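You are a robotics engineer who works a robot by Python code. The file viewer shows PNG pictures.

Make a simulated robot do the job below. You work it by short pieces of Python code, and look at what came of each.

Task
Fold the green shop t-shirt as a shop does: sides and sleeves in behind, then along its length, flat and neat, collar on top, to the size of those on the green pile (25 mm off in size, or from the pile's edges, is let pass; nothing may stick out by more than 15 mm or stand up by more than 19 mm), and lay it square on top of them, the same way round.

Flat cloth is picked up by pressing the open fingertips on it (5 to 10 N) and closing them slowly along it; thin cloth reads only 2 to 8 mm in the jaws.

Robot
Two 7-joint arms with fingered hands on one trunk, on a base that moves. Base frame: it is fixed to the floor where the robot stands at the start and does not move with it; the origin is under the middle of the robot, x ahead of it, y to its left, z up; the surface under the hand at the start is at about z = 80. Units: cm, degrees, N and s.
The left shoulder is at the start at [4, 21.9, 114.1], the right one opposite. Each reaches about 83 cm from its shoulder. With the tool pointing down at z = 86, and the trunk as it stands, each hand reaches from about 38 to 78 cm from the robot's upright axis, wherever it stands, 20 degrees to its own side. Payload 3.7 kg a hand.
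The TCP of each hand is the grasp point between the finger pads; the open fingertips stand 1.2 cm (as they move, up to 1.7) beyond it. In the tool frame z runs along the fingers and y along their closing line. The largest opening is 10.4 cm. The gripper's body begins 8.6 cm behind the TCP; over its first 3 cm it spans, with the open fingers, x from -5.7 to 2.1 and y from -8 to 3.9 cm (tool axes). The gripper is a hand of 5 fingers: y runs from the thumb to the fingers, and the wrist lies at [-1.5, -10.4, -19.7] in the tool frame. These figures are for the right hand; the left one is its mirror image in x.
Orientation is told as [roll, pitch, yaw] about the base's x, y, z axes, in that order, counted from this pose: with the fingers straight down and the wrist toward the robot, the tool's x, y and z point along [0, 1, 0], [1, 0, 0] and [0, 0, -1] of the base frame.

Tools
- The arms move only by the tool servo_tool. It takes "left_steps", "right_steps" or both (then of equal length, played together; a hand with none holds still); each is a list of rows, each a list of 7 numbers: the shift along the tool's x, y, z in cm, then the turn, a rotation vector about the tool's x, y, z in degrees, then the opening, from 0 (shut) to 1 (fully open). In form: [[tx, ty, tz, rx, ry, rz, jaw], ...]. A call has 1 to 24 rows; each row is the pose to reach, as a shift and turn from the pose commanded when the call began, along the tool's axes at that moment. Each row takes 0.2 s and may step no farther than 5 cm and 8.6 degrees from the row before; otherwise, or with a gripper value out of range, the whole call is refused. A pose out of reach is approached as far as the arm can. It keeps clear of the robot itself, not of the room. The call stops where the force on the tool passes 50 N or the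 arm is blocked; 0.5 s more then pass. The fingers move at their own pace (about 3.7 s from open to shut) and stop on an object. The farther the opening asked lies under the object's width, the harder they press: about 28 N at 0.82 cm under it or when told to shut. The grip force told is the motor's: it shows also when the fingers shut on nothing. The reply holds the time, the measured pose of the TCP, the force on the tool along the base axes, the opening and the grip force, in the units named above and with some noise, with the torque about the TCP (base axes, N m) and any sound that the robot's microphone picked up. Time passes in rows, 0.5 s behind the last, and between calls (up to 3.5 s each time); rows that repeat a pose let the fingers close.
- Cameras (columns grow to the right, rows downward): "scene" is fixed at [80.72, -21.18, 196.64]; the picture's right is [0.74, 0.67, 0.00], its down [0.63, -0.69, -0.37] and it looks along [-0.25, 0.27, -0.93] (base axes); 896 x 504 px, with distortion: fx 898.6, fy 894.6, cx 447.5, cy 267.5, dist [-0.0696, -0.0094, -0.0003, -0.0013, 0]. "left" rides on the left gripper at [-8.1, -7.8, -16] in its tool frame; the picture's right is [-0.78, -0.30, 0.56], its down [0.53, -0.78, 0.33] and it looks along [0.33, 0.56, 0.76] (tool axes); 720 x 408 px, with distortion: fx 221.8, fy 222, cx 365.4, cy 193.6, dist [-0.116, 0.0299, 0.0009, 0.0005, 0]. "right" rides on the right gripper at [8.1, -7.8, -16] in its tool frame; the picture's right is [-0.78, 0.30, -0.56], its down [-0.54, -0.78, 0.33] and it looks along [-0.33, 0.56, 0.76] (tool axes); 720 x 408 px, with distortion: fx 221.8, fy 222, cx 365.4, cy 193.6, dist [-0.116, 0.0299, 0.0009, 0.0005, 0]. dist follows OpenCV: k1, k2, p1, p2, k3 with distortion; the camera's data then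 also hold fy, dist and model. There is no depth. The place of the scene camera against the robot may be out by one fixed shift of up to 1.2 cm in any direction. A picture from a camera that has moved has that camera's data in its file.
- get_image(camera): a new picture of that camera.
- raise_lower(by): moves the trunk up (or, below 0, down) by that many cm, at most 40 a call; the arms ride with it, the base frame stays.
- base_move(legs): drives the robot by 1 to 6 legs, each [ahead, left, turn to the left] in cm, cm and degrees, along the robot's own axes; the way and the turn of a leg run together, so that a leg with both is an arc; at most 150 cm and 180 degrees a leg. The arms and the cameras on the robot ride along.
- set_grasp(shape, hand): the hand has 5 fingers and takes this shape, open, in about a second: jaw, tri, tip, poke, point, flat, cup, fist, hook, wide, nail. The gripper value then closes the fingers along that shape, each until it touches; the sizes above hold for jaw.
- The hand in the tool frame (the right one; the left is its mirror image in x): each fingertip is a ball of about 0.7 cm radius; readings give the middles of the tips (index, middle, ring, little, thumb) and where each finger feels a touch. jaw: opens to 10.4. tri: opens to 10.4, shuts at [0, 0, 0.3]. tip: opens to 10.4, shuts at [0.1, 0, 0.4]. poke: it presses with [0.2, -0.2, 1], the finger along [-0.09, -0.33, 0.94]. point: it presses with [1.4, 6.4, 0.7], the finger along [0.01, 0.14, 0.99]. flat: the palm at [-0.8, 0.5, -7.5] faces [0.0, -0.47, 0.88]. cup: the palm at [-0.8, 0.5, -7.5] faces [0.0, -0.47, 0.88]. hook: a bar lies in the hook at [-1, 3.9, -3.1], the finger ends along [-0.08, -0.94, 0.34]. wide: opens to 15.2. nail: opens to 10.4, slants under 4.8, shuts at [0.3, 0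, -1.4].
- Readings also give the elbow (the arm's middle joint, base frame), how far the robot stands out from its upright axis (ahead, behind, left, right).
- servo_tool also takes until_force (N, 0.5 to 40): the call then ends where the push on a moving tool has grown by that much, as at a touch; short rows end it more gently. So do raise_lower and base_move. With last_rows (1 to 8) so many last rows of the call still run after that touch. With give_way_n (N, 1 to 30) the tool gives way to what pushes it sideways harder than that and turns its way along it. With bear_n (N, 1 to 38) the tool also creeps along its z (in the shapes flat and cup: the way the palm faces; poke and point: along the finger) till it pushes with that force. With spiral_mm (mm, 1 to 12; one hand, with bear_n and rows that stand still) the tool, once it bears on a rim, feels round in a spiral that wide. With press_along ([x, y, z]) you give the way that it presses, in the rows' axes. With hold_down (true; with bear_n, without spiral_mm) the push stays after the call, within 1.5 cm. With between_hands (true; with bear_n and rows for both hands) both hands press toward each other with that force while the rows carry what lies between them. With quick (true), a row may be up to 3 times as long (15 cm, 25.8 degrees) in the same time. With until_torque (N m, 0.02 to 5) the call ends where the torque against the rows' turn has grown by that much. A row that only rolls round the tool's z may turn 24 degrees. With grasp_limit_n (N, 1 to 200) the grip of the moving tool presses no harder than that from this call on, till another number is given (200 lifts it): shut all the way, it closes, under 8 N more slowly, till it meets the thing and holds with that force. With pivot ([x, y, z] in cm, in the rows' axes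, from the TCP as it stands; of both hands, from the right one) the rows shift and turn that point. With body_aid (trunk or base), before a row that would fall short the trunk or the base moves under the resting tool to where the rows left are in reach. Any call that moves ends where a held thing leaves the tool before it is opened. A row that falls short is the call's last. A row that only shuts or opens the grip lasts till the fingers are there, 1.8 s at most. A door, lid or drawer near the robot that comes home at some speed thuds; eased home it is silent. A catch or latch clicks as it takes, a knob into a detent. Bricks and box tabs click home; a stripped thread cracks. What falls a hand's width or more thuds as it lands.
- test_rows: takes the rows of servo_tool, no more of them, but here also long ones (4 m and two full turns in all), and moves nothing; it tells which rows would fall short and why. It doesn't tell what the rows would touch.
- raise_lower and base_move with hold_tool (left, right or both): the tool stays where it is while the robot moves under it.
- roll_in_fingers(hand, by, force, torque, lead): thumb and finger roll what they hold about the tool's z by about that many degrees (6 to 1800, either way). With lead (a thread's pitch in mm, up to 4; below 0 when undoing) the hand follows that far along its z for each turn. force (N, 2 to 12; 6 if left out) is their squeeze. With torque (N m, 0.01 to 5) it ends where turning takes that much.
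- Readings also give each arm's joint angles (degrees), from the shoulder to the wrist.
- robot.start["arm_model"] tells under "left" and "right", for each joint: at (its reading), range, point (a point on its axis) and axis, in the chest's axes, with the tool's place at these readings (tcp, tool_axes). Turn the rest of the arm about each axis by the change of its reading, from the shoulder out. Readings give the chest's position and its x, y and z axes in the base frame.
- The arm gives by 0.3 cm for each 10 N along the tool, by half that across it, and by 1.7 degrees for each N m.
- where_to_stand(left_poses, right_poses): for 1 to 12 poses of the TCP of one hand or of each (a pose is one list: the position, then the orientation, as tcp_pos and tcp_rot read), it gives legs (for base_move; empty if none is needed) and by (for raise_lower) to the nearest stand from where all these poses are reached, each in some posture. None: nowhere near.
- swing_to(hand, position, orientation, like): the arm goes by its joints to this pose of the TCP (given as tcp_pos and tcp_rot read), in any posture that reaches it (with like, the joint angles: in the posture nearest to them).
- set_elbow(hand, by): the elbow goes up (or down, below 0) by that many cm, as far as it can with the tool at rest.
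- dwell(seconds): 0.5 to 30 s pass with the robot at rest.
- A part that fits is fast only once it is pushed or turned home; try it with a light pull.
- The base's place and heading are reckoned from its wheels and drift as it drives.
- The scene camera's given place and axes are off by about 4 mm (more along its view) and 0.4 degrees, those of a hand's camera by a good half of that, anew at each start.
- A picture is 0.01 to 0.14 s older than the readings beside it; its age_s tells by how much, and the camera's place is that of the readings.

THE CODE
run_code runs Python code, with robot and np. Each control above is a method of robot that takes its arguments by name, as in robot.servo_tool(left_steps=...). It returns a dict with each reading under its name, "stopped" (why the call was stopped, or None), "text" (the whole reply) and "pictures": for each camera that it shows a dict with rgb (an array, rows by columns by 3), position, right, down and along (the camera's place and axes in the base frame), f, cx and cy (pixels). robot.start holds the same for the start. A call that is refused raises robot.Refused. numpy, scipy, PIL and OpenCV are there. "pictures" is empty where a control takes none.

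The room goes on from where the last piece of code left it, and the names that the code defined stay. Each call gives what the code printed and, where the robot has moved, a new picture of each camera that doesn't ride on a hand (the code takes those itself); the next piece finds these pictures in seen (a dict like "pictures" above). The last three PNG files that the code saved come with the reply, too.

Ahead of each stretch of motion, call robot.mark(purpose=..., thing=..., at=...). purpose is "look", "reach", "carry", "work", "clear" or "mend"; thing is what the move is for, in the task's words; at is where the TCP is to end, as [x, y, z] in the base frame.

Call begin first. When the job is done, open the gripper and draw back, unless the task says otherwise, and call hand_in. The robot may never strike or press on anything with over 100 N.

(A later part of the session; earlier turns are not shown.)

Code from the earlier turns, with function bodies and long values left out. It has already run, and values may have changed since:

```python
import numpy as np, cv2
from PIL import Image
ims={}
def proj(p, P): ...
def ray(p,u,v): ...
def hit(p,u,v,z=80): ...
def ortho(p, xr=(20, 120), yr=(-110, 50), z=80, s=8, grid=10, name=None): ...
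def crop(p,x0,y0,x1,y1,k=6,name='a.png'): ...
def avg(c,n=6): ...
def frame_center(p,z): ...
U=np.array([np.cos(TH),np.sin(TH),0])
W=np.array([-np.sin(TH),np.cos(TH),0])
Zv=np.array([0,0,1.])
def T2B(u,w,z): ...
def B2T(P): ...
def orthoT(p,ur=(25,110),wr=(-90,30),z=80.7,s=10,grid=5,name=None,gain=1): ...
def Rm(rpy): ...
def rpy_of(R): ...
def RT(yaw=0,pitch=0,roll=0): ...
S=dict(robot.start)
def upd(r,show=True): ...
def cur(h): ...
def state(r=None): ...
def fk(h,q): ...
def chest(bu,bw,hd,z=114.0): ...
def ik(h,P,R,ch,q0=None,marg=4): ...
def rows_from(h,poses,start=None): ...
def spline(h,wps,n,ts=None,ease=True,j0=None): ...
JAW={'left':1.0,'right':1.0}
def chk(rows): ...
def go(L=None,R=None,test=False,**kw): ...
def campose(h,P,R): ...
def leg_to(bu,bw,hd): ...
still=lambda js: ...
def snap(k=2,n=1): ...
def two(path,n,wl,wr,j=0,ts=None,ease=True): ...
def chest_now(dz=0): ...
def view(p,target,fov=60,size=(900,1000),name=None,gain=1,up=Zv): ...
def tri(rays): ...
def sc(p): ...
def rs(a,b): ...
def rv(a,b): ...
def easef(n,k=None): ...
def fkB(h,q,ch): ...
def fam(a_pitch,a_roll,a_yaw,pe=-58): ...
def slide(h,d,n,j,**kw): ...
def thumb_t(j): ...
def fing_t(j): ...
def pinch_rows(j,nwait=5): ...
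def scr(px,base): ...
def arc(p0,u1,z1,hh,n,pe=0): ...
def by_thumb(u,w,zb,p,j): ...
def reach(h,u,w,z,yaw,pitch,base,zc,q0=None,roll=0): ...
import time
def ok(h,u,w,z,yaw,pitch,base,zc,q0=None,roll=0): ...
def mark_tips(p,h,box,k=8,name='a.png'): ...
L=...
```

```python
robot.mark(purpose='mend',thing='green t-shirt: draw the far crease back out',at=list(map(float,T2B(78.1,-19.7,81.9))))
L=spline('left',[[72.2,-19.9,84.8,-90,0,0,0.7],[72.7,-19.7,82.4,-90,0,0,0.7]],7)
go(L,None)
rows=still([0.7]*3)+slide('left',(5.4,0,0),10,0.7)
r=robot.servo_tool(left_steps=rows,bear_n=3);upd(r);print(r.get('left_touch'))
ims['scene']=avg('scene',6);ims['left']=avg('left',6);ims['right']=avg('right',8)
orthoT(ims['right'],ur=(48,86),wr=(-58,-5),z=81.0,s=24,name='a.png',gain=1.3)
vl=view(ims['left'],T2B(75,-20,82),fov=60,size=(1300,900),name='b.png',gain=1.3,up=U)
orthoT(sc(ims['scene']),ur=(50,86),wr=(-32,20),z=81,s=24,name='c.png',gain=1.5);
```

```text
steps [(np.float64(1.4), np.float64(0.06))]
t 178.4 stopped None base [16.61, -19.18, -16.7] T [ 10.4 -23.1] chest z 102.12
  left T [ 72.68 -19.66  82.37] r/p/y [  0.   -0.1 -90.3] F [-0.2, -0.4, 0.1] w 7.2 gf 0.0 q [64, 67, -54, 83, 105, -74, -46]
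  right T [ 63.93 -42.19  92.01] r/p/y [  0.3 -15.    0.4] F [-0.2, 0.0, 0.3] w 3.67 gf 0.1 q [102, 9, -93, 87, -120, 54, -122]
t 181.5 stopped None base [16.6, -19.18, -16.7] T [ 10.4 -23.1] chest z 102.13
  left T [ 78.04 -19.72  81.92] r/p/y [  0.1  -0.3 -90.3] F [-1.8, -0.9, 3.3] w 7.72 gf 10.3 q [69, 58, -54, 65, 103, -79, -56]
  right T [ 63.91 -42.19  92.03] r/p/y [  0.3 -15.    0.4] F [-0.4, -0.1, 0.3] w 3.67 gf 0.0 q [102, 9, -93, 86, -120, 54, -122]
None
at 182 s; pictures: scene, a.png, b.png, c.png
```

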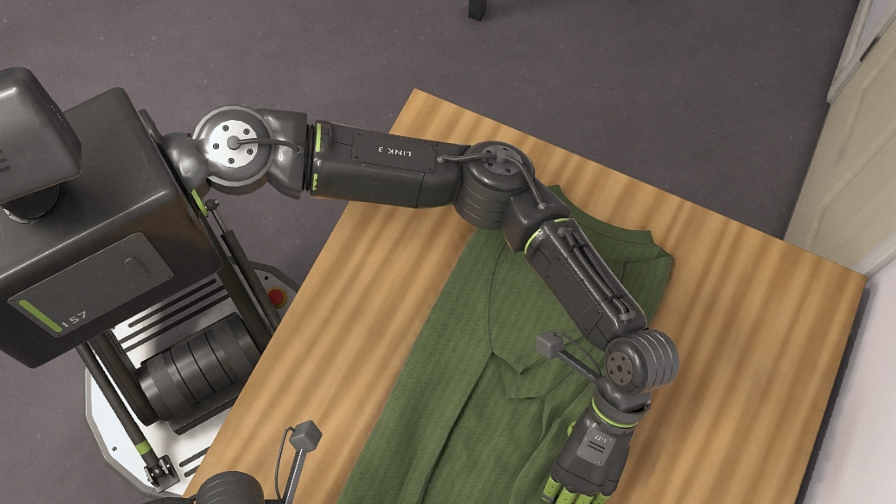

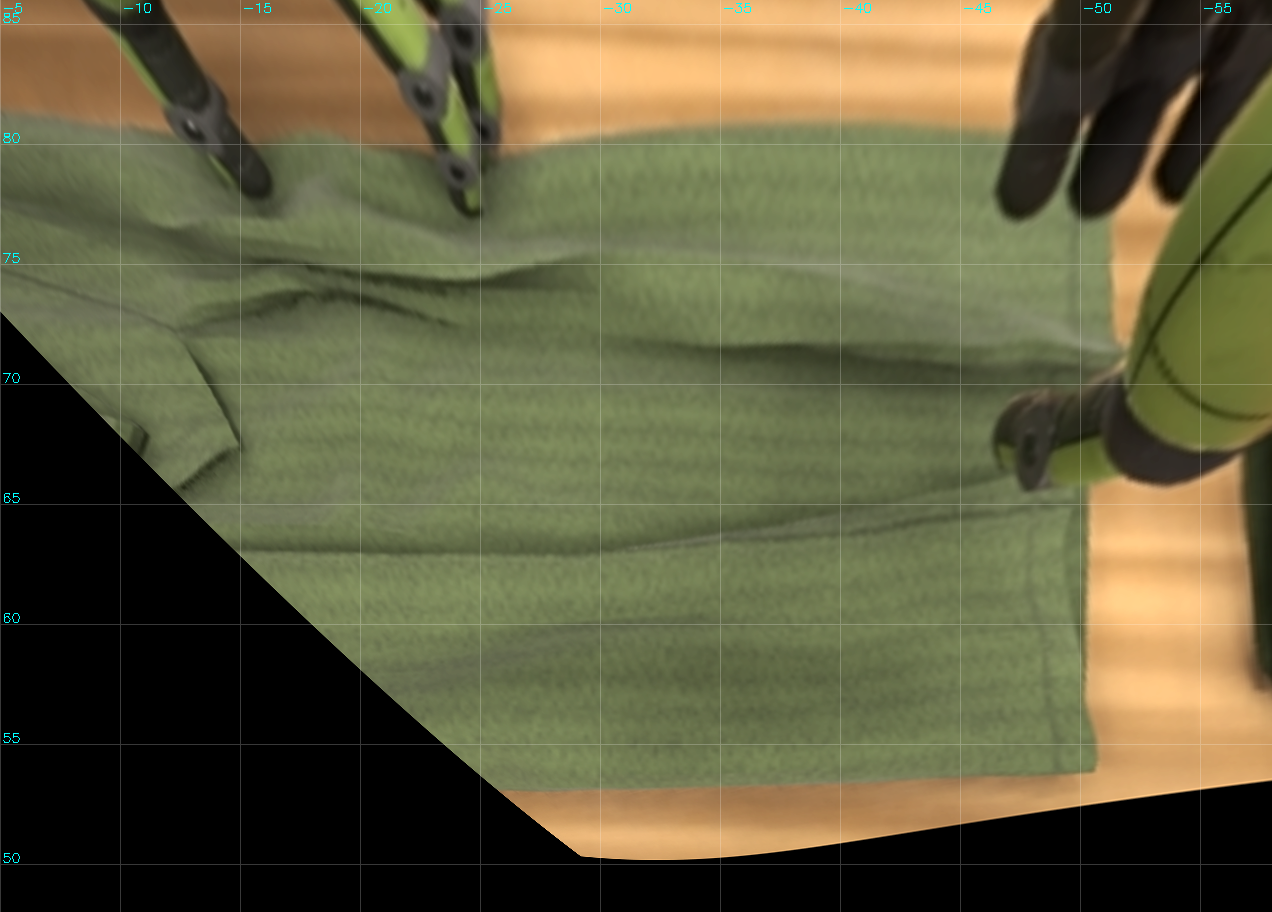

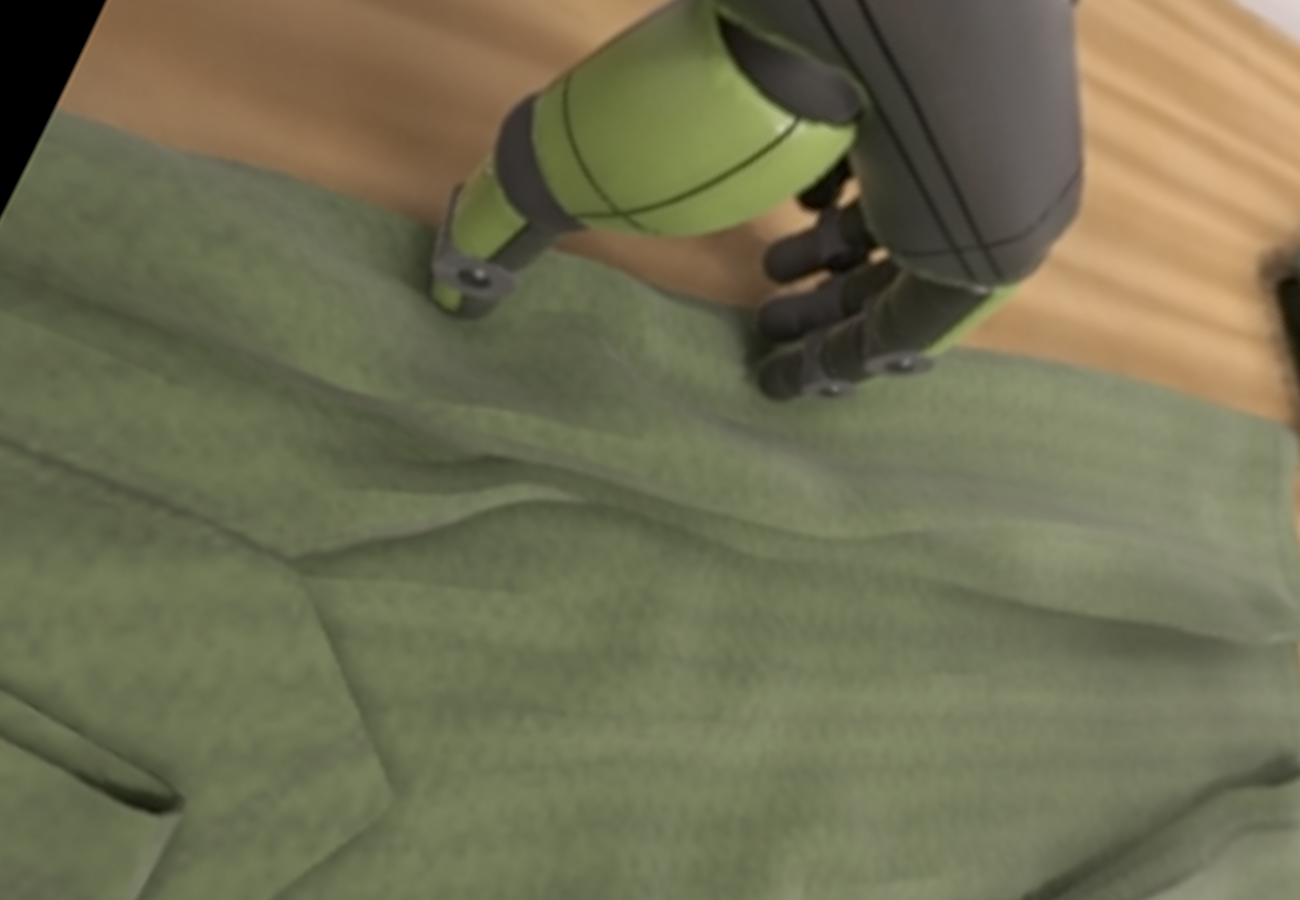

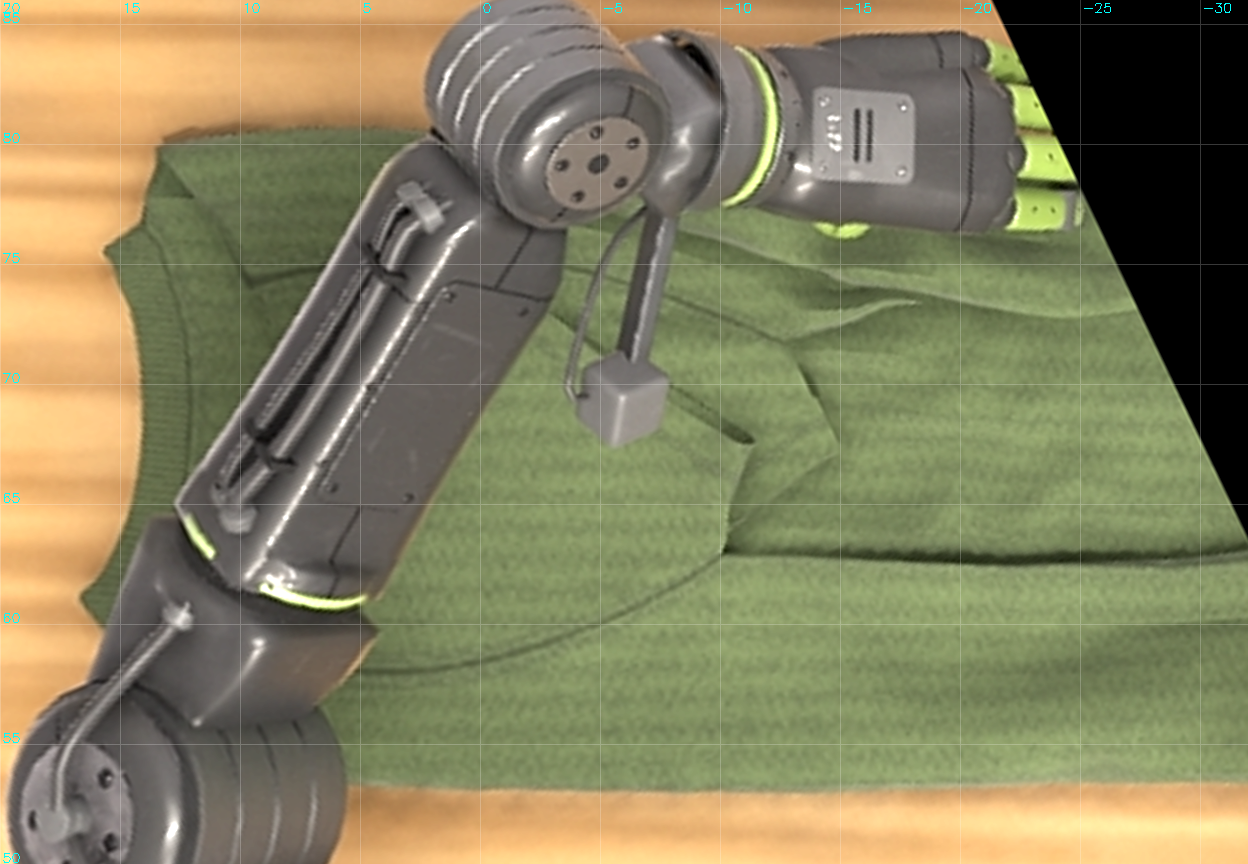

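```python
robot.mark(purpose='mend',thing='green t-shirt: smooth the far crease',at=list(map(float,T2B(78.3,-19.2,81.9))))
P,Rr=cur('left');dd=Rr.T@T2B(0.3,0.55,0)
rows=[[*map(float,dd*x),0,0,0,float(0.72+0.15*x)] for x in np.r_[np.linspace(0.2,1,5),1]]
r=robot.servo_tool(left_steps=rows,bear_n=3);upd(r);JAW['left']=0.87
print(S['left_fingertips'])
L=spline('left',[[78.2,-19.0,84.5,-89,0,0,0.87],[76.5,-15.5,88,-55,0,0,0.78],[74.3,-12.5,87.5,-15,0,0,0.68]],14)
robot.mark(purpose='mend',thing='green t-shirt: pleat in the far side flap',at=list(map(float,L[-1][0])))
go(L,None)
ims['scene']=avg('scene',8);ims['left']=avg('left',8);ims['right']=avg('right',8)
orthoT(ims['right'],ur=(48,86),wr=(-58,-5),z=81.0,s=24,name='a.png',gain=1.3)
vl=view(ims['left'],T2B(75,-18,82),fov=60,size=(1300,900),name='b.png',gain=1.3)
orthoT(sc(ims['scene']),ur=(50,86),wr=(-32,20),z=81,s=24,name='c.png',gain=1.5);
```

```text
t 183.2 stopped None base [16.6, -19.18, -16.7] T [ 10.4 -23.1] chest z 102.13
  left T [ 78.36 -19.1   81.87] r/p/y [  0.2  -0.3 -90.3] F [-0.4, -0.7, 2.6] w 9.46 gf 8.5 q [69, 58, -54, 64, 103, -80, -57]
  right T [ 63.91 -42.2   92.03] r/p/y [  0.3 -15.    0.4] F [-0.2, 0.0, 0.4] w 3.67 gf 0.1 q [102, 9, -93, 86, -120, 54, -122]
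[[-0.58, 5.45, 0.35], [1.06, 5.41, 0.4], [2.76, 5.36, 0.01], [4.29, 5.28, -1.72], [0.0, -5.57, 0.32]]
steps [(np.float64(1.86), np.float64(8.59))]
t 186.6 stopped None base [16.61, -19.18, -16.7] T [ 10.4 -23.1] chest z 102.12
  left T [ 74.33 -12.56  87.43] r/p/y [ -0.1   0.1 -14.8] F [0.1, -0.5, -0.1] w 7.15 gf 0.1 q [67, 80, -54, 108, 64, -77, 45]
  right T [ 63.93 -42.19  92.02] r/p/y [  0.3 -15.    0.4] F [-0.3, -0.1, 0.2] w 3.67 gf 0.2 q [102, 9, -93, 86, -120, 54, -122]
at 187 s; pictures: scene, a.png, b.png, c.png
```

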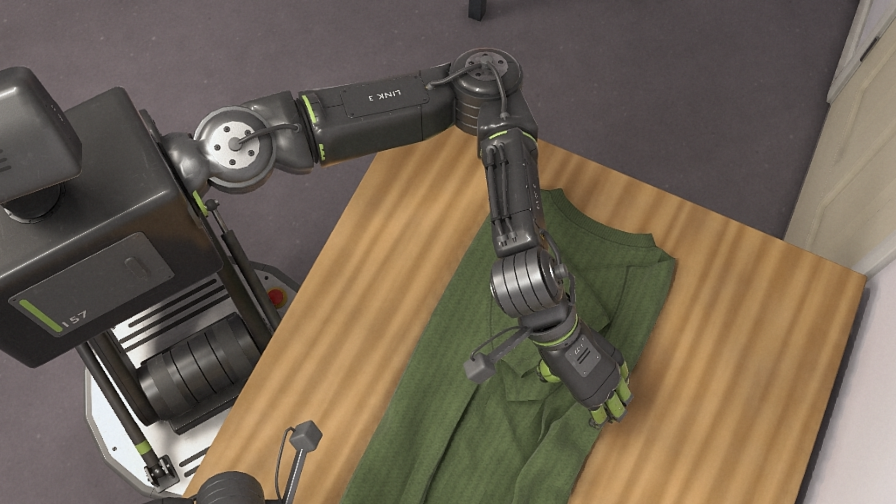

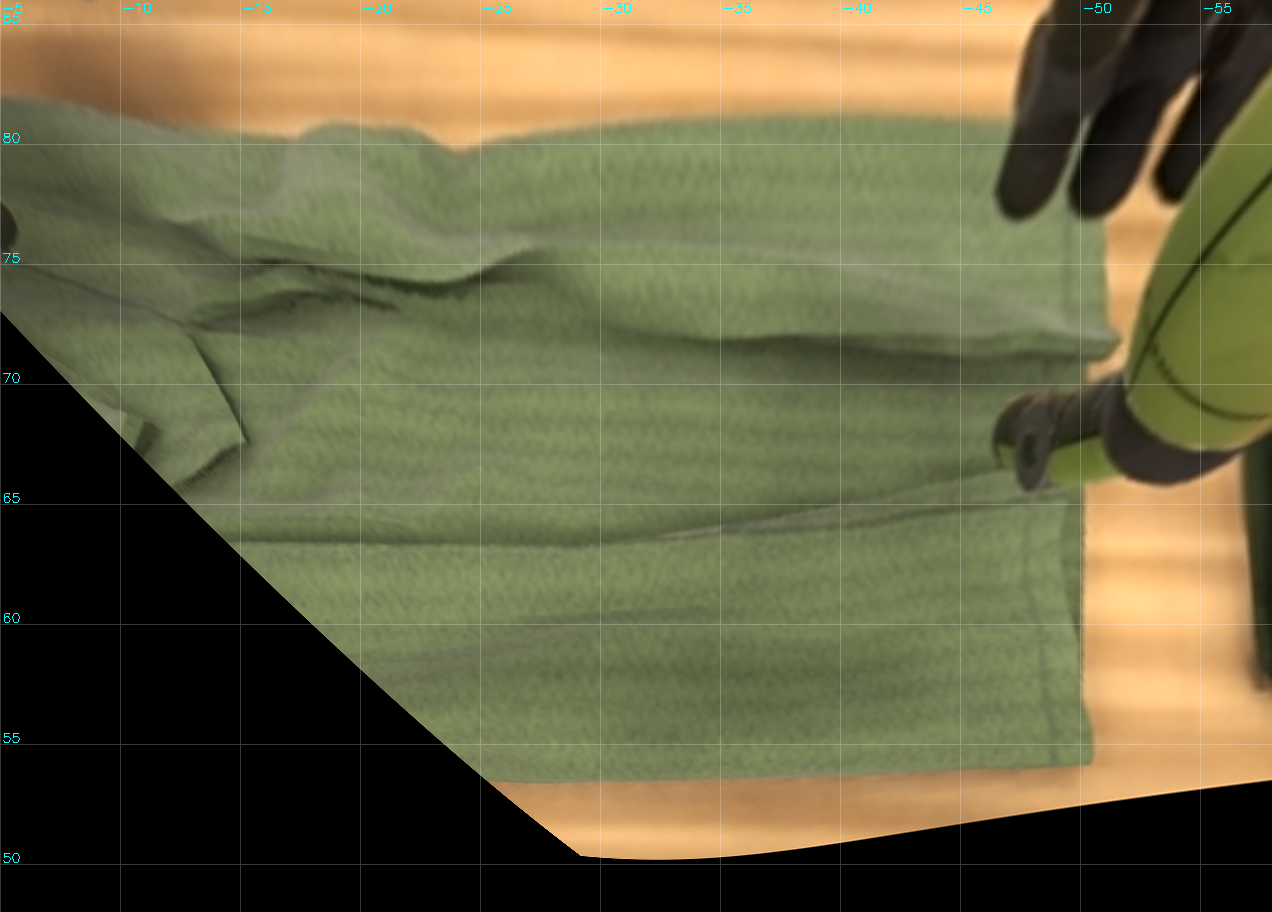

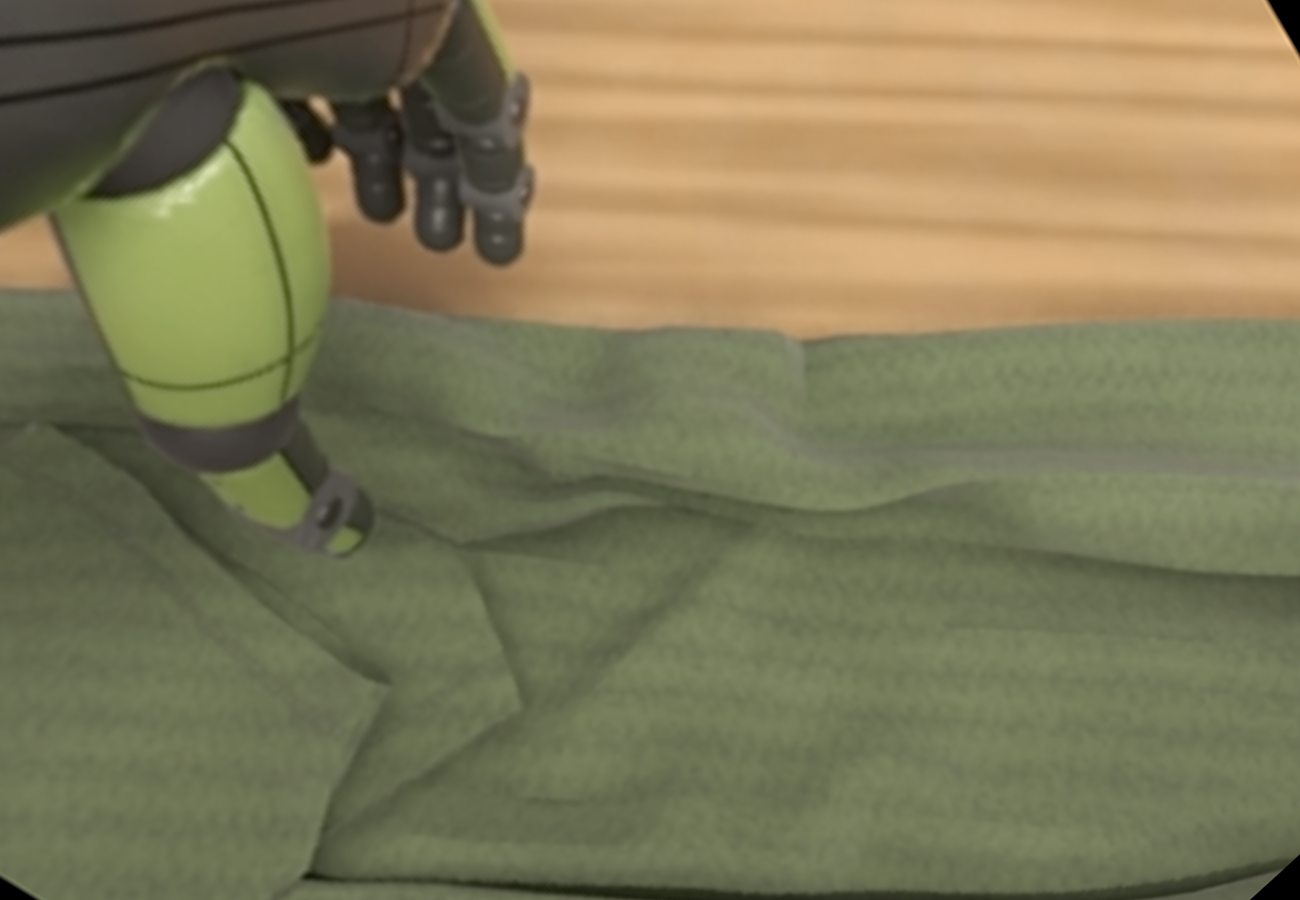

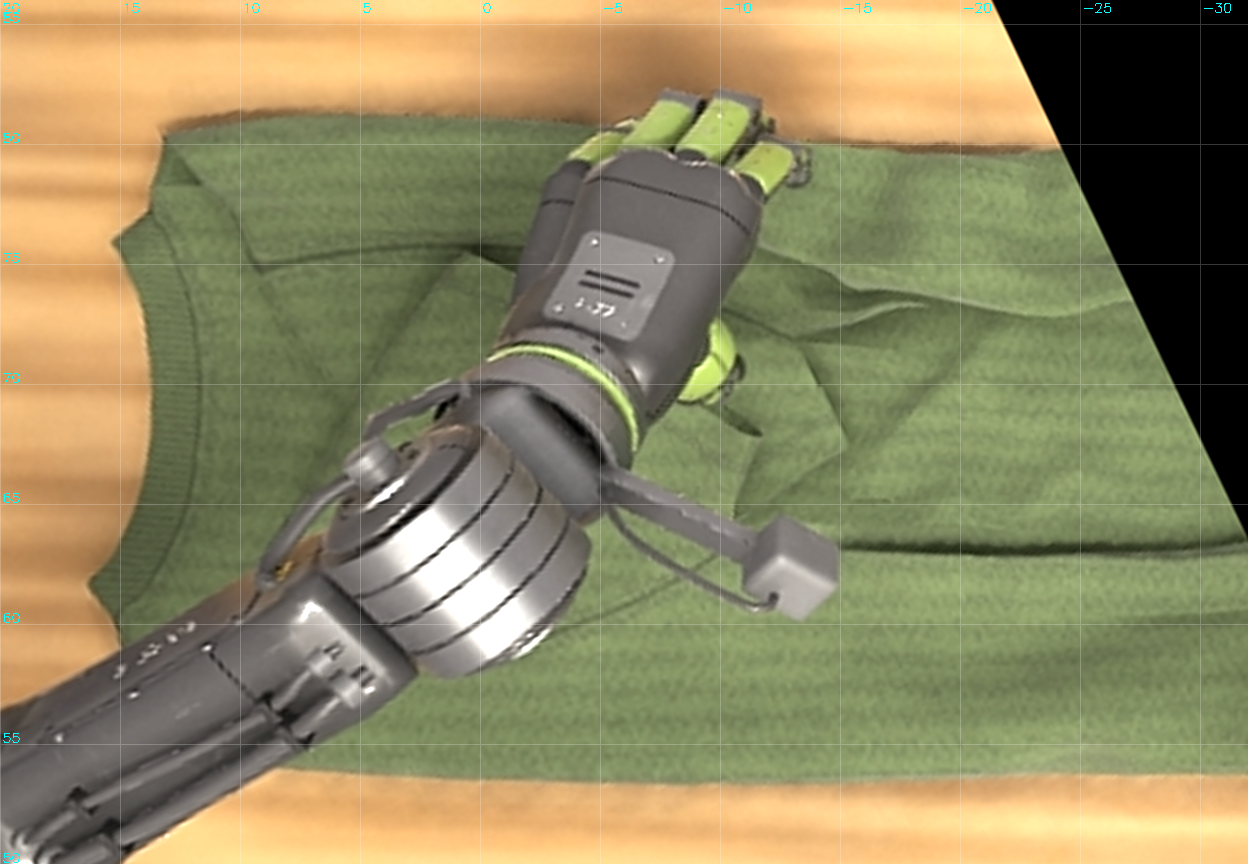

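```python
from scipy import ndimage as ndi
def warpg(p,ur,wr,z,s,off=(0,0,0)):
    us=np.arange(ur[1],ur[0],-1/s);ws=np.arange(wr[1],wr[0],-1/s)
    Wm,Um=np.meshgrid(ws,us)
    P=(Um+off[0])[...,None]*U+(Wm+off[1])[...,None]*W+(z+off[2])*Zv
    uv=proj(p,P).astype(np.float32)
    return cv2.remap(p['g'],uv[...,0],uv[...,1],cv2.INTER_CUBIC)
def avgf(c,n):
    ps=[robot.get_image(camera=c)['pictures'][c] for i in range(n)]
    p=dict(ps[-1]);m=np.mean([q['rgb'].astype(np.float32) for q in ps],0)
    p['rgb']=m.round().astype(np.uint8);p['g']=np.log(m.mean(2)+5).astype(np.float32)
    return p
def hp(a,s1=0.8,s2=4): return ndi.gaussian_filter(a,s1)-ndi.gaussian_filter(a,s2)
def ncc(a,b,sg):
    g=lambda x:ndi.gaussian_filter(x,sg)
    return g(a*b)/np.sqrt(g(a*a)*g(b*b)+1e-12)
t0=time.time()
for c in('left','right','scene'): ims[c]=avgf(c,24)
ims['scene']=sc(ims['scene'])
print(time.time()-t0,[B2T(ims[c]['position']).round(1) for c in ims])
ur,wr,s=(54,84),(-46,-8),10
A=[hp(warpg(ims[c],ur,wr,80.8,s)) for c in('left','right','scene')]
Image.fromarray(np.clip(128+np.hstack(A)*2500,0,255).astype(np.uint8)).resize((1710,450)).save('a.png')
```

```text
20.01998782157898 [array([ 72.1, -42.8, 196.6]), array([ 64.8, -18.2, 103.4]), array([ 52.2, -34.4, 105.5])]
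at 187 s; pictures: a.png
```

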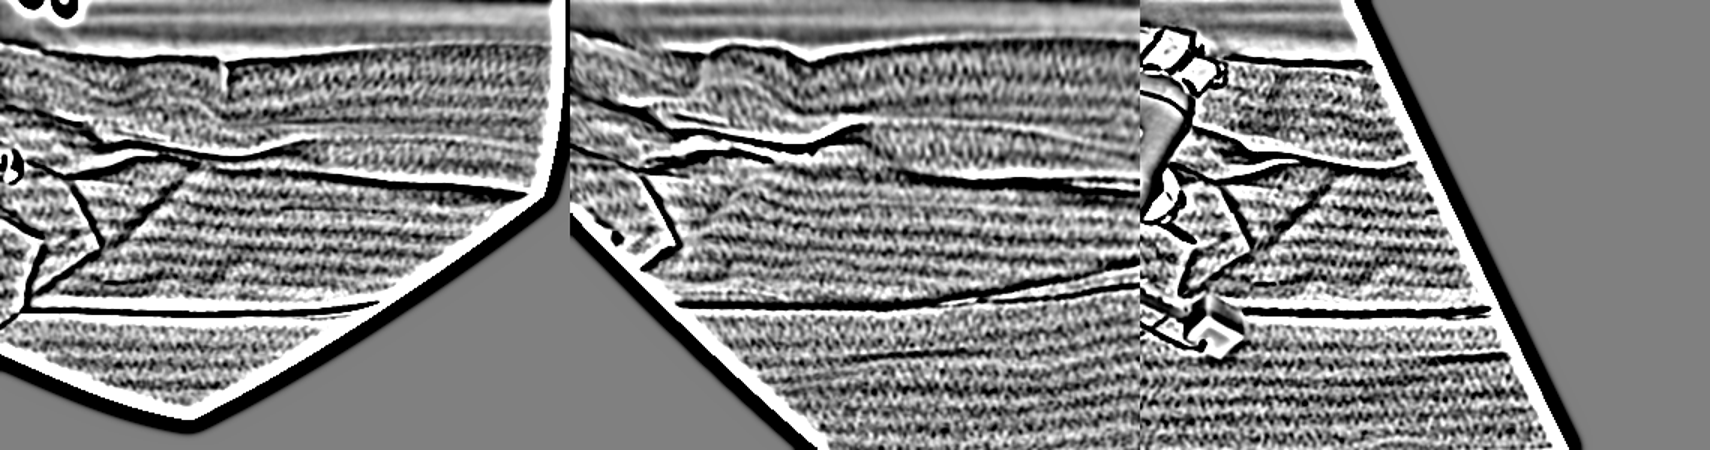

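```python
def prep(a): 
    h=hp(a,0.7,3.5);n=np.sqrt(ndi.gaussian_filter(h*h,5))+1e-3
    return np.clip(h/n,-2,2)
def align(pa,pb,ur,wr,z,rng=1.2,s=10):
    a=prep(warpg(pa,ur,wr,z,s));m=int(rng*s)
    b=prep(warpg(pb,(ur[0]-m/s,ur[1]+m/s),(wr[0]-m/s,wr[1]+m/s),z,s))
    r=cv2.matchTemplate(b.astype(np.float32),a.astype(np.float32),cv2.TM_CCOEFF_NORMED)
    i,j=np.unravel_index(r.argmax(),r.shape)
    return (-(i-m)/s,-(j-m)/s,0),round(float(r.max()),2)
for ur_,wr_ in(((65,71),(-31,-23)),((64.5,70),(-22,-16)),((57,62),(-26,-19)),((66,70),(-37,-31))):
    print(ur_,wr_,align(ims['left'],ims['right'],ur_,wr_,80.7),align(ims['left'],ims['scene'],ur_,wr_,80.7))
```

```text
(65, 71) (-31, -23) ((np.float64(0.0), np.float64(-0.6), 0), 0.59) ((np.float64(-0.1), np.float64(-0.5), 0), 0.51)
(64.5, 70) (-22, -16) ((np.float64(0.1), np.float64(-0.5), 0), 0.45) ((np.float64(-0.1), np.float64(-0.6), 0), 0.83)
(57, 62) (-26, -19) ((np.float64(0.2), np.float64(-0.3), 0), 0.31) ((np.float64(0.1), np.float64(-0.4), 0), 0.5)
(66, 70) (-37, -31) ((np.float64(-0.1), np.float64(-0.7), 0), 0.74) ((np.float64(0.5), np.float64(-1.1), 0), 0.05)
at 187 s; pictures: none, as the robot has not moved
```

```python
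def stereo(ps,offs,ur,wr,zs,s=10,sg=5):
    sc_=[]
    for z in zs:
        A=[];Vd=[]
        for p,o in zip(ps,offs):
            g=warpg(p,ur,wr,z,s,o);A.append(prep(g));Vd.append(ndi.minimum_filter(g,9)>0.5)
        tot=0;n=0
        for i in range(len(ps)):
            for j in range(i):
                v=(Vd[i]&Vd[j]).astype(float);tot=tot+ncc(A[i],A[j],sg)*v;n=n+v
        sc_.append(tot/np.maximum(n,1))
    sc_=ndi.gaussian_filter1d(np.array(sc_),0.7,axis=0)
    return zs[sc_.argmax(0)],sc_.max(0)
def showH(Hm,C,ur,wr,s,z0,z1,name,k=3,th=0.25):
    im=cv2.applyColorMap(np.clip((Hm-z0)/(z1-z0)*255,0,255).astype(np.uint8),cv2.COLORMAP_TURBO)[...,::-1].copy()
    im[C<th]=60
    im=cv2.resize(im,None,fx=k,fy=k,interpolation=cv2.INTER_NEAREST)
    for x in range(int(np.ceil(ur[0]/5))*5,int(ur[1])+1,5):
        r=int((ur[1]-x)*s*k);cv2.line(im,(0,r),(im.shape[1],r),(255,255,255),1);cv2.putText(im,str(x),(2,r-2),0,0.5,(255,255,255),1)
    for y in range(int(np.ceil(wr[0]/5))*5,int(wr[1])+1,5):
        c=int((wr[1]-y)*s*k);cv2.line(im,(c,0),(c,im.shape[0]),(255,255,255),1);cv2.putText(im,str(y),(c+2,14),0,0.5,(255,255,255),1)
    bar=cv2.applyColorMap(np.tile(np.linspace(0,255,im.shape[1]).astype(np.uint8),(26,1)),cv2.COLORMAP_TURBO)[...,::-1].copy()
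    for z in np.arange(np.ceil(z0*2)/2,z1,0.5): cv2.putText(bar,'|%.1f'%z,(int((z-z0)/(z1-z0)*im.shape[1]),18),0,0.5,(255,255,255),1)
    Image.fromarray(np.vstack([im,bar])).save(name)
ur,wr=(58,83),(-46,-8)
Hm,C=stereo([ims['left'],ims['right'],ims['scene']],[(0,0,0),(0,-0.6,0),(-0.1,-0.55,0)],ur,wr,np.arange(80,84,0.06),sg=4.5)
showH(Hm,C,ur,wr,10,80,83.8,'a.png')
for w in(-12,-15,-18,-21,-24,-27,-30,-35,-40):
    j=int((wr[1]-w)*10)
    print(w,' '.join('%.1f'%(Hm[int((ur[1]-u)*10),j]-80.2) if C[int((ur[1]-u)*10),j]>0.25 else ' - ' for u in np.arange(68,81,0.75)))
print(np.arange(68,81,0.75))
```

```text
-12 0.9 0.9 1.1 1.2 1.5 1.4 1.4 1.4 1.4 1.4 2.2 2.3 2.6 2.3 2.2  -   -   - 
-15 1.0 0.5 0.5 0.6 0.9 1.2 1.8 1.9 2.1 2.2  -   -  1.5 1.4 1.2 0.9 3.3 0.8
-18 0.7 1.1 1.5 1.5 0.9 0.9 0.8 1.5 2.1 2.9 3.0  -   -  0.6 0.8 0.8 3.6 1.2
-21 0.5 0.9 0.9 0.9 0.9 0.9 0.9 2.3 2.3 3.0 3.0 3.6 2.4 2.3 2.3 3.6 3.6 3.5
-24 0.5 0.4 0.5 0.5 0.5 0.5 0.4 2.4 2.4 3.4 3.3 1.2 1.0 1.2 1.0 0.8 0.6 0.6
-27 0.3 0.5 0.7 0.8 0.6 0.3 0.2 2.7 2.7 2.4 1.7 1.2 1.1 1.4 1.5 1.5 1.4 1.1
-30 0.3 0.5 0.7 0.7 0.5 0.2 1.1 2.4 2.4 2.5  -  -0.2 0.9 1.1 1.5 1.7 1.6 1.4
-35 0.3 0.5 0.6 0.6 0.9 1.0 0.8 1.5 2.0 3.5 3.7 0.8 0.6 0.8 1.0 1.4 1.5  - 
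-40  -  0.8 0.5 0.3 1.2 1.7 1.5 1.5 1.5 3.4 0.8 0.6 0.6 0.7 0.8 0.9 1.1 1.2
[68.   68.75 69.5  70.25 71.   71.75 72.5  73.25 74.   74.75 75.5  76.25
 77.   77.75 78.5  79.25 80.   80.75]
at 187 s; pictures: a.png
```

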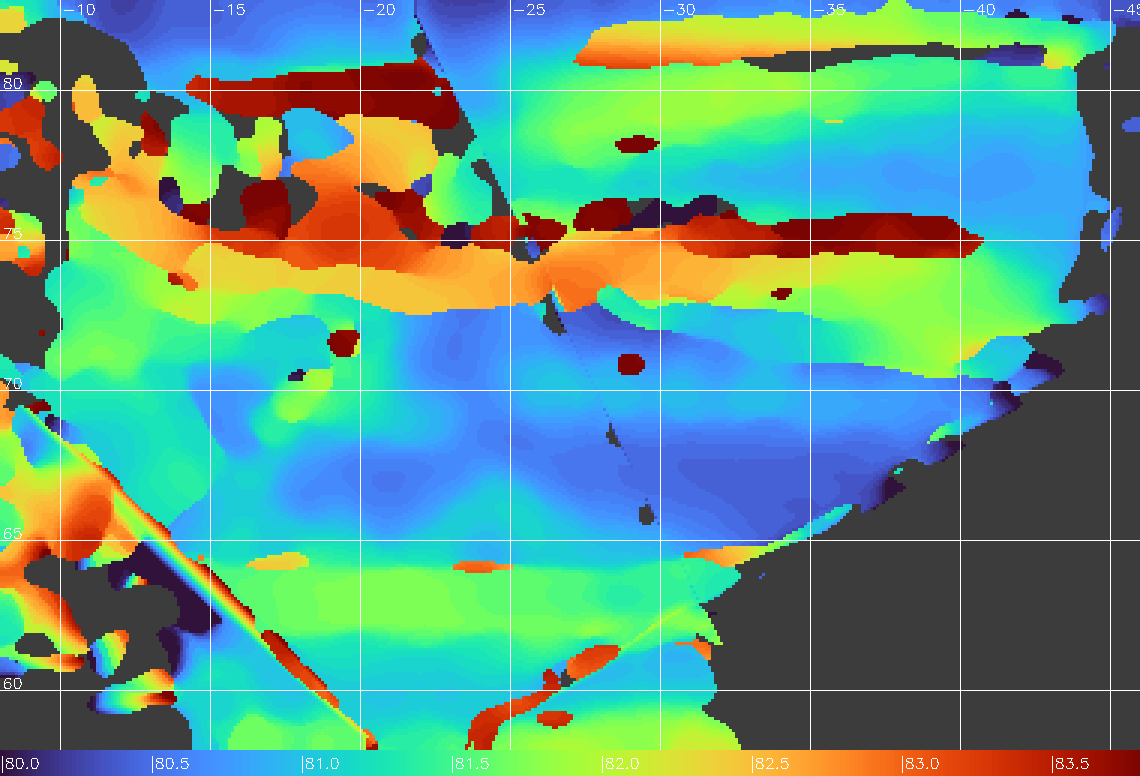

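```python
def spread_rows(h,j0,j1,dth,n,nwait=4):
    """open from j0 to j1; the thumb moves by dth along the closing line"""
    rows=still([j0]*nwait)
    for x in np.r_[np.linspace(0,1,n+1)[1:],1]:
        j=j0+(j1-j0)*x
        rows.append([0,float(5.15*(j-j0)+dth*x),0,0,0,0,float(j)])
    return rows
robot.mark(purpose='mend',thing='green t-shirt: spread the pleat in the far side flap',at=list(map(float,T2B(76.5,-12.7,81.9))))
L=spline('left',[[75.3,-12.45,85,-10,0,0,0.46],[75.3,-12.45,82.5,-10,0,0,0.46]],8)
go(L,None)
r=robot.servo_tool(left_steps=spread_rows('left',0.46,0.78,-0.4,10),bear_n=4);upd(r);JAW['left']=0.78
print(S['left_fingertips'],r.get('left_touch'))
def look3(tag=None):
    ims['scene']=sc(avgf('scene',6));ims['left']=avgf('left',6);ims['right']=avgf('right',8)
look3()
orthoT(ims['right'],ur=(60,86),wr=(-55,0),z=81.0,s=24,name='a.png',gain=1.3)
vl=view(ims['left'],T2B(75,-18,82),fov=65,size=(1300,900),name='b.png',gain=1.3)
orthoT(ims['scene'],ur=(50,86),wr=(-32,20),z=81,s=24,name='c.png',gain=1.5);
```

```text
steps [(np.float64(0.9), np.float64(1.89))]
t 188.5 stopped None base [16.61, -19.18, -16.7] T [ 10.4 -23.1] chest z 102.1
  left T [ 75.28 -12.47  82.47] r/p/y [  0.1   0.1 -10.1] F [-0.1, -0.4, 0.2] w 4.76 gf 0.0 q [64, 79, -60, 107, 58, -72, 53]
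  right T [ 63.94 -42.21  92.02] r/p/y [  0.3 -15.    0.4] F [-0.2, 0.0, 0.4] w 3.67 gf 0.1 q [102, 9, -93, 86, -120, 54, -122]
t 192.0 stopped None base [16.6, -19.18, -16.7] T [ 10.4 -23.1] chest z 102.09
  left T [ 76.48 -12.64  81.44] r/p/y [  0.1   0.3 -10.2] F [0.0, -0.1, 4.3] w 8.37 gf 0.1 q [64, 78, -61, 104, 57, -70, 52]
  right T [ 63.91 -42.21  92.03] r/p/y [  0.3 -15.    0.4] F [-0.2, -0.1, 0.5] w 3.67 gf 0.1 q [102, 9, -93, 86, -120, 54, -122]
[[-0.65, 4.73, 0.38], [1.07, 4.69, 0.34], [2.71, 4.82, 0.02], [4.14, 4.63, -1.35], [-0.05, -5.12, 0.32]] None
at 192 s; pictures: scene, a.png, b.png, c.png
```

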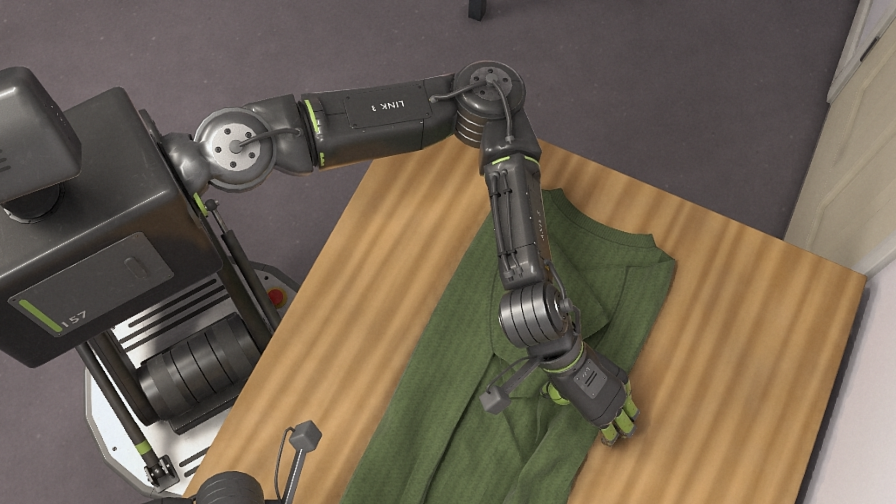

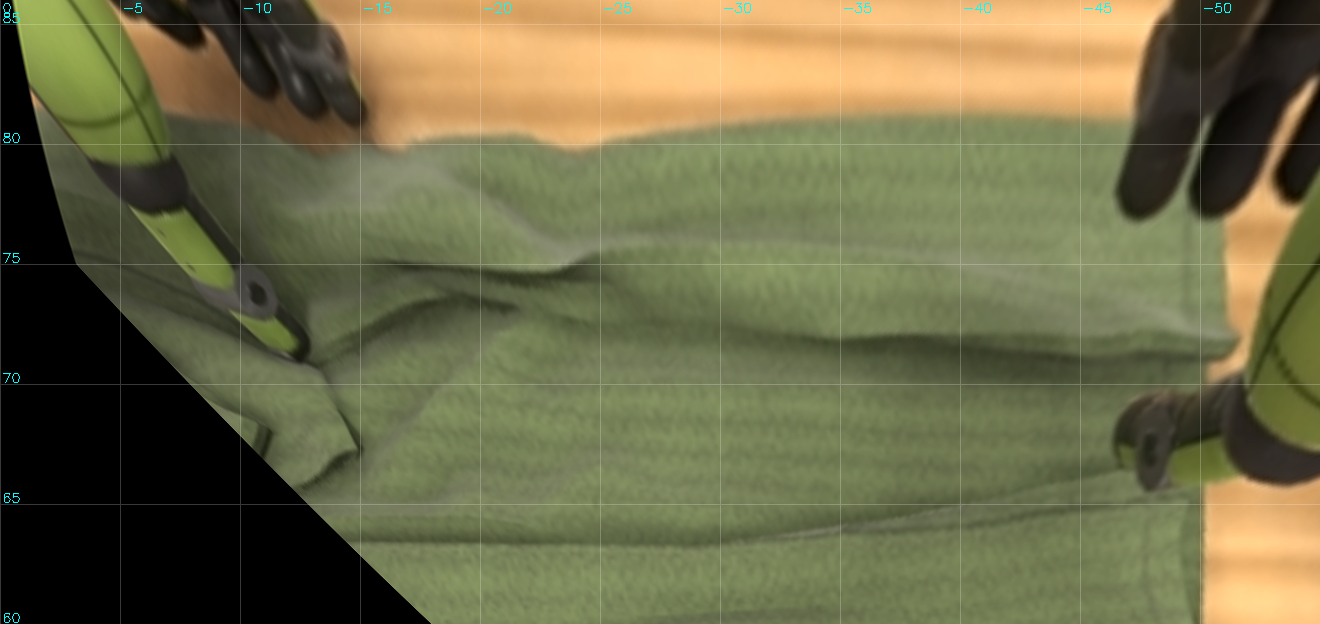

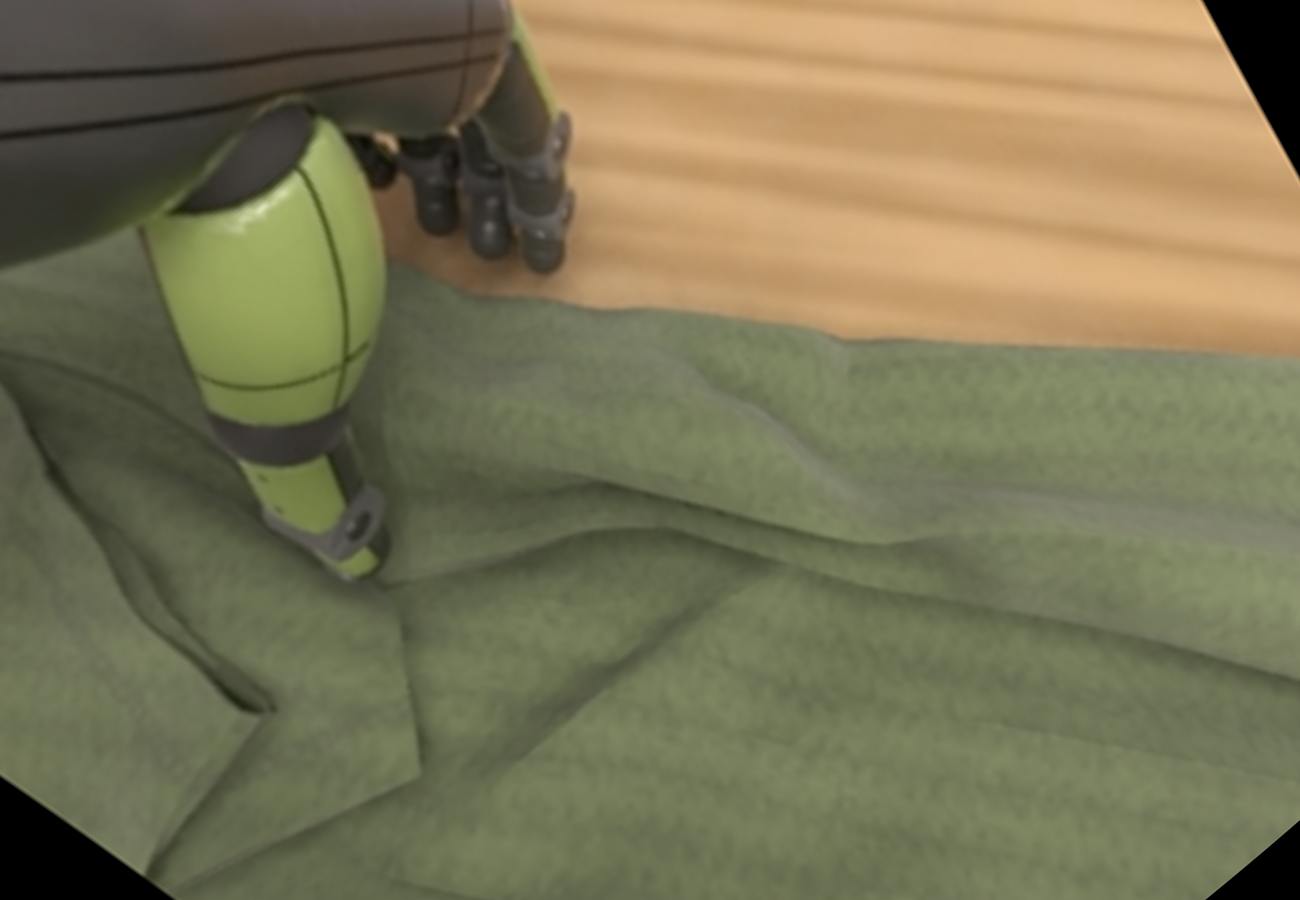

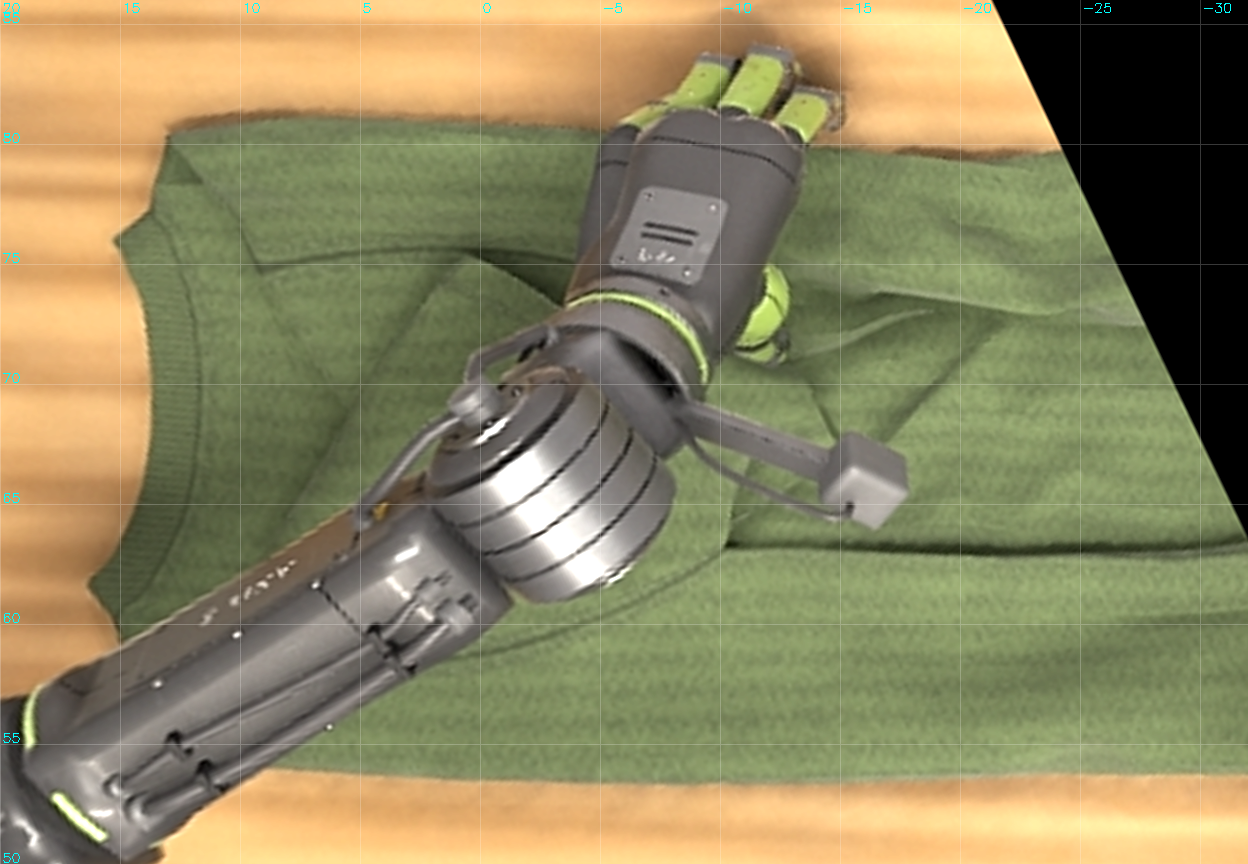

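```python
for c in('left','right','scene'): ims[c]=avgf(c,20)
ims['scene']=sc(ims['scene'])
for ur_,wr_ in(((65,71),(-31,-23)),((65,70),(-24,-20)),((66,70),(-35,-30))):
    print(ur_,wr_,align(ims['left'],ims['right'],ur_,wr_,80.7),align(ims['left'],ims['scene'],ur_,wr_,80.7))
ur,wr=(62,83),(-40,-6)
Hm,C=stereo([ims['left'],ims['right']],[(0,0,0),(0,-0.6,0)],ur,wr,np.arange(80,84,0.06),sg=4.5)
showH(Hm,C,ur,wr,10,80,83.8,'a.png',k=4)
print('   ',' '.join('%3.0f'%(u%100*10%100) for u in np.arange(70,81,0.5)))
for w in(-11,-13,-15,-17,-19,-21,-24,-27,-30):
    j=int((wr[1]-w)*10)
    print(w,' '.join('%.1f'%(Hm[int((ur[1]-u)*10),j]-80.2) if C[int((ur[1]-u)*10),j]>0.3 else ' - ' for u in np.arange(70,81,0.5)))
vr=view(ims['right'],T2B(76,-18,82),fov=26,size=(1400,800),name='b.png',gain=1.3)
```

```text
(65, 71) (-31, -23) ((np.float64(0.1), np.float64(-0.6), 0), 0.42) ((np.float64(-0.2), np.float64(-0.5), 0), 0.47)
(65, 70) (-24, -20) ((np.float64(0.1), np.float64(-0.6), 0), 0.53) ((np.float64(-0.1), np.float64(-0.6), 0), 0.81)
(66, 70) (-35, -30) ((np.float64(0.2), np.float64(0.1), 0), 0.08) ((np.float64(-0.9), np.float64(0.8), 0), 0.03)
      0   5  10  15  20  25  30  35  40  45  50  55  60  65  70  75  80  85  90  95   0   5
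-11 1.7 1.7 1.8 2.1 3.3 3.2 1.6 1.5 1.3 1.4 1.4  -   -   -   -   -   -   -   -   -   -  1.7
-13 0.8 0.7 0.6 1.0 1.1 1.1 1.3 1.4 1.4 1.4 2.7 2.6 2.6 3.5 3.2 3.0 2.7 2.3 0.9 0.9 0.9  - 
-15 0.6 0.7 0.8 1.2 1.3 1.3 2.6 2.4 2.2 2.0 3.0 2.8 2.6 2.4 1.0 0.8  -   -  3.8 3.8 3.8 3.8
-17 1.1 1.5 0.8 0.7 1.4 1.3 1.3 2.1 2.1 2.1  -   -  1.0  -  1.2 1.2 1.2 1.2 1.1 1.1 1.1 1.1
-19 1.3 1.2 1.2 3.8 3.7 1.3 1.4 2.1 2.1 2.9 2.9 2.9 2.9 2.7 2.4 1.9 1.7 1.7 1.6 1.5 1.4 1.2
-21 0.9 0.9 1.1 1.2 1.1 1.4 1.4 2.2 2.3 2.7 2.7 1.9 1.3 1.1 0.2 -0.2 -0.2 1.8 1.7 1.5 1.4 1.1
-24 0.6 3.3 3.2 0.3 0.2 0.6 2.6 2.6 2.7 3.2 3.2 3.2 3.2 0.9 0.9 0.9 0.9 1.0 0.9 0.7 0.6 0.6
-27 0.7 0.7 0.6 0.3 3.0 1.1 1.0 2.6 2.6 2.4 2.1 2.0 1.5 1.1 1.0 1.0 1.4 1.5 1.5 1.4 1.4 1.2
-30 0.7 0.6 0.5 0.3 0.1 1.0 1.0 2.3 2.3 2.3 2.5 1.3 1.1 0.9 0.8 0.9 1.1 1.4 1.5 1.5 1.5 1.4
at 192 s; pictures: a.png, b.png
```

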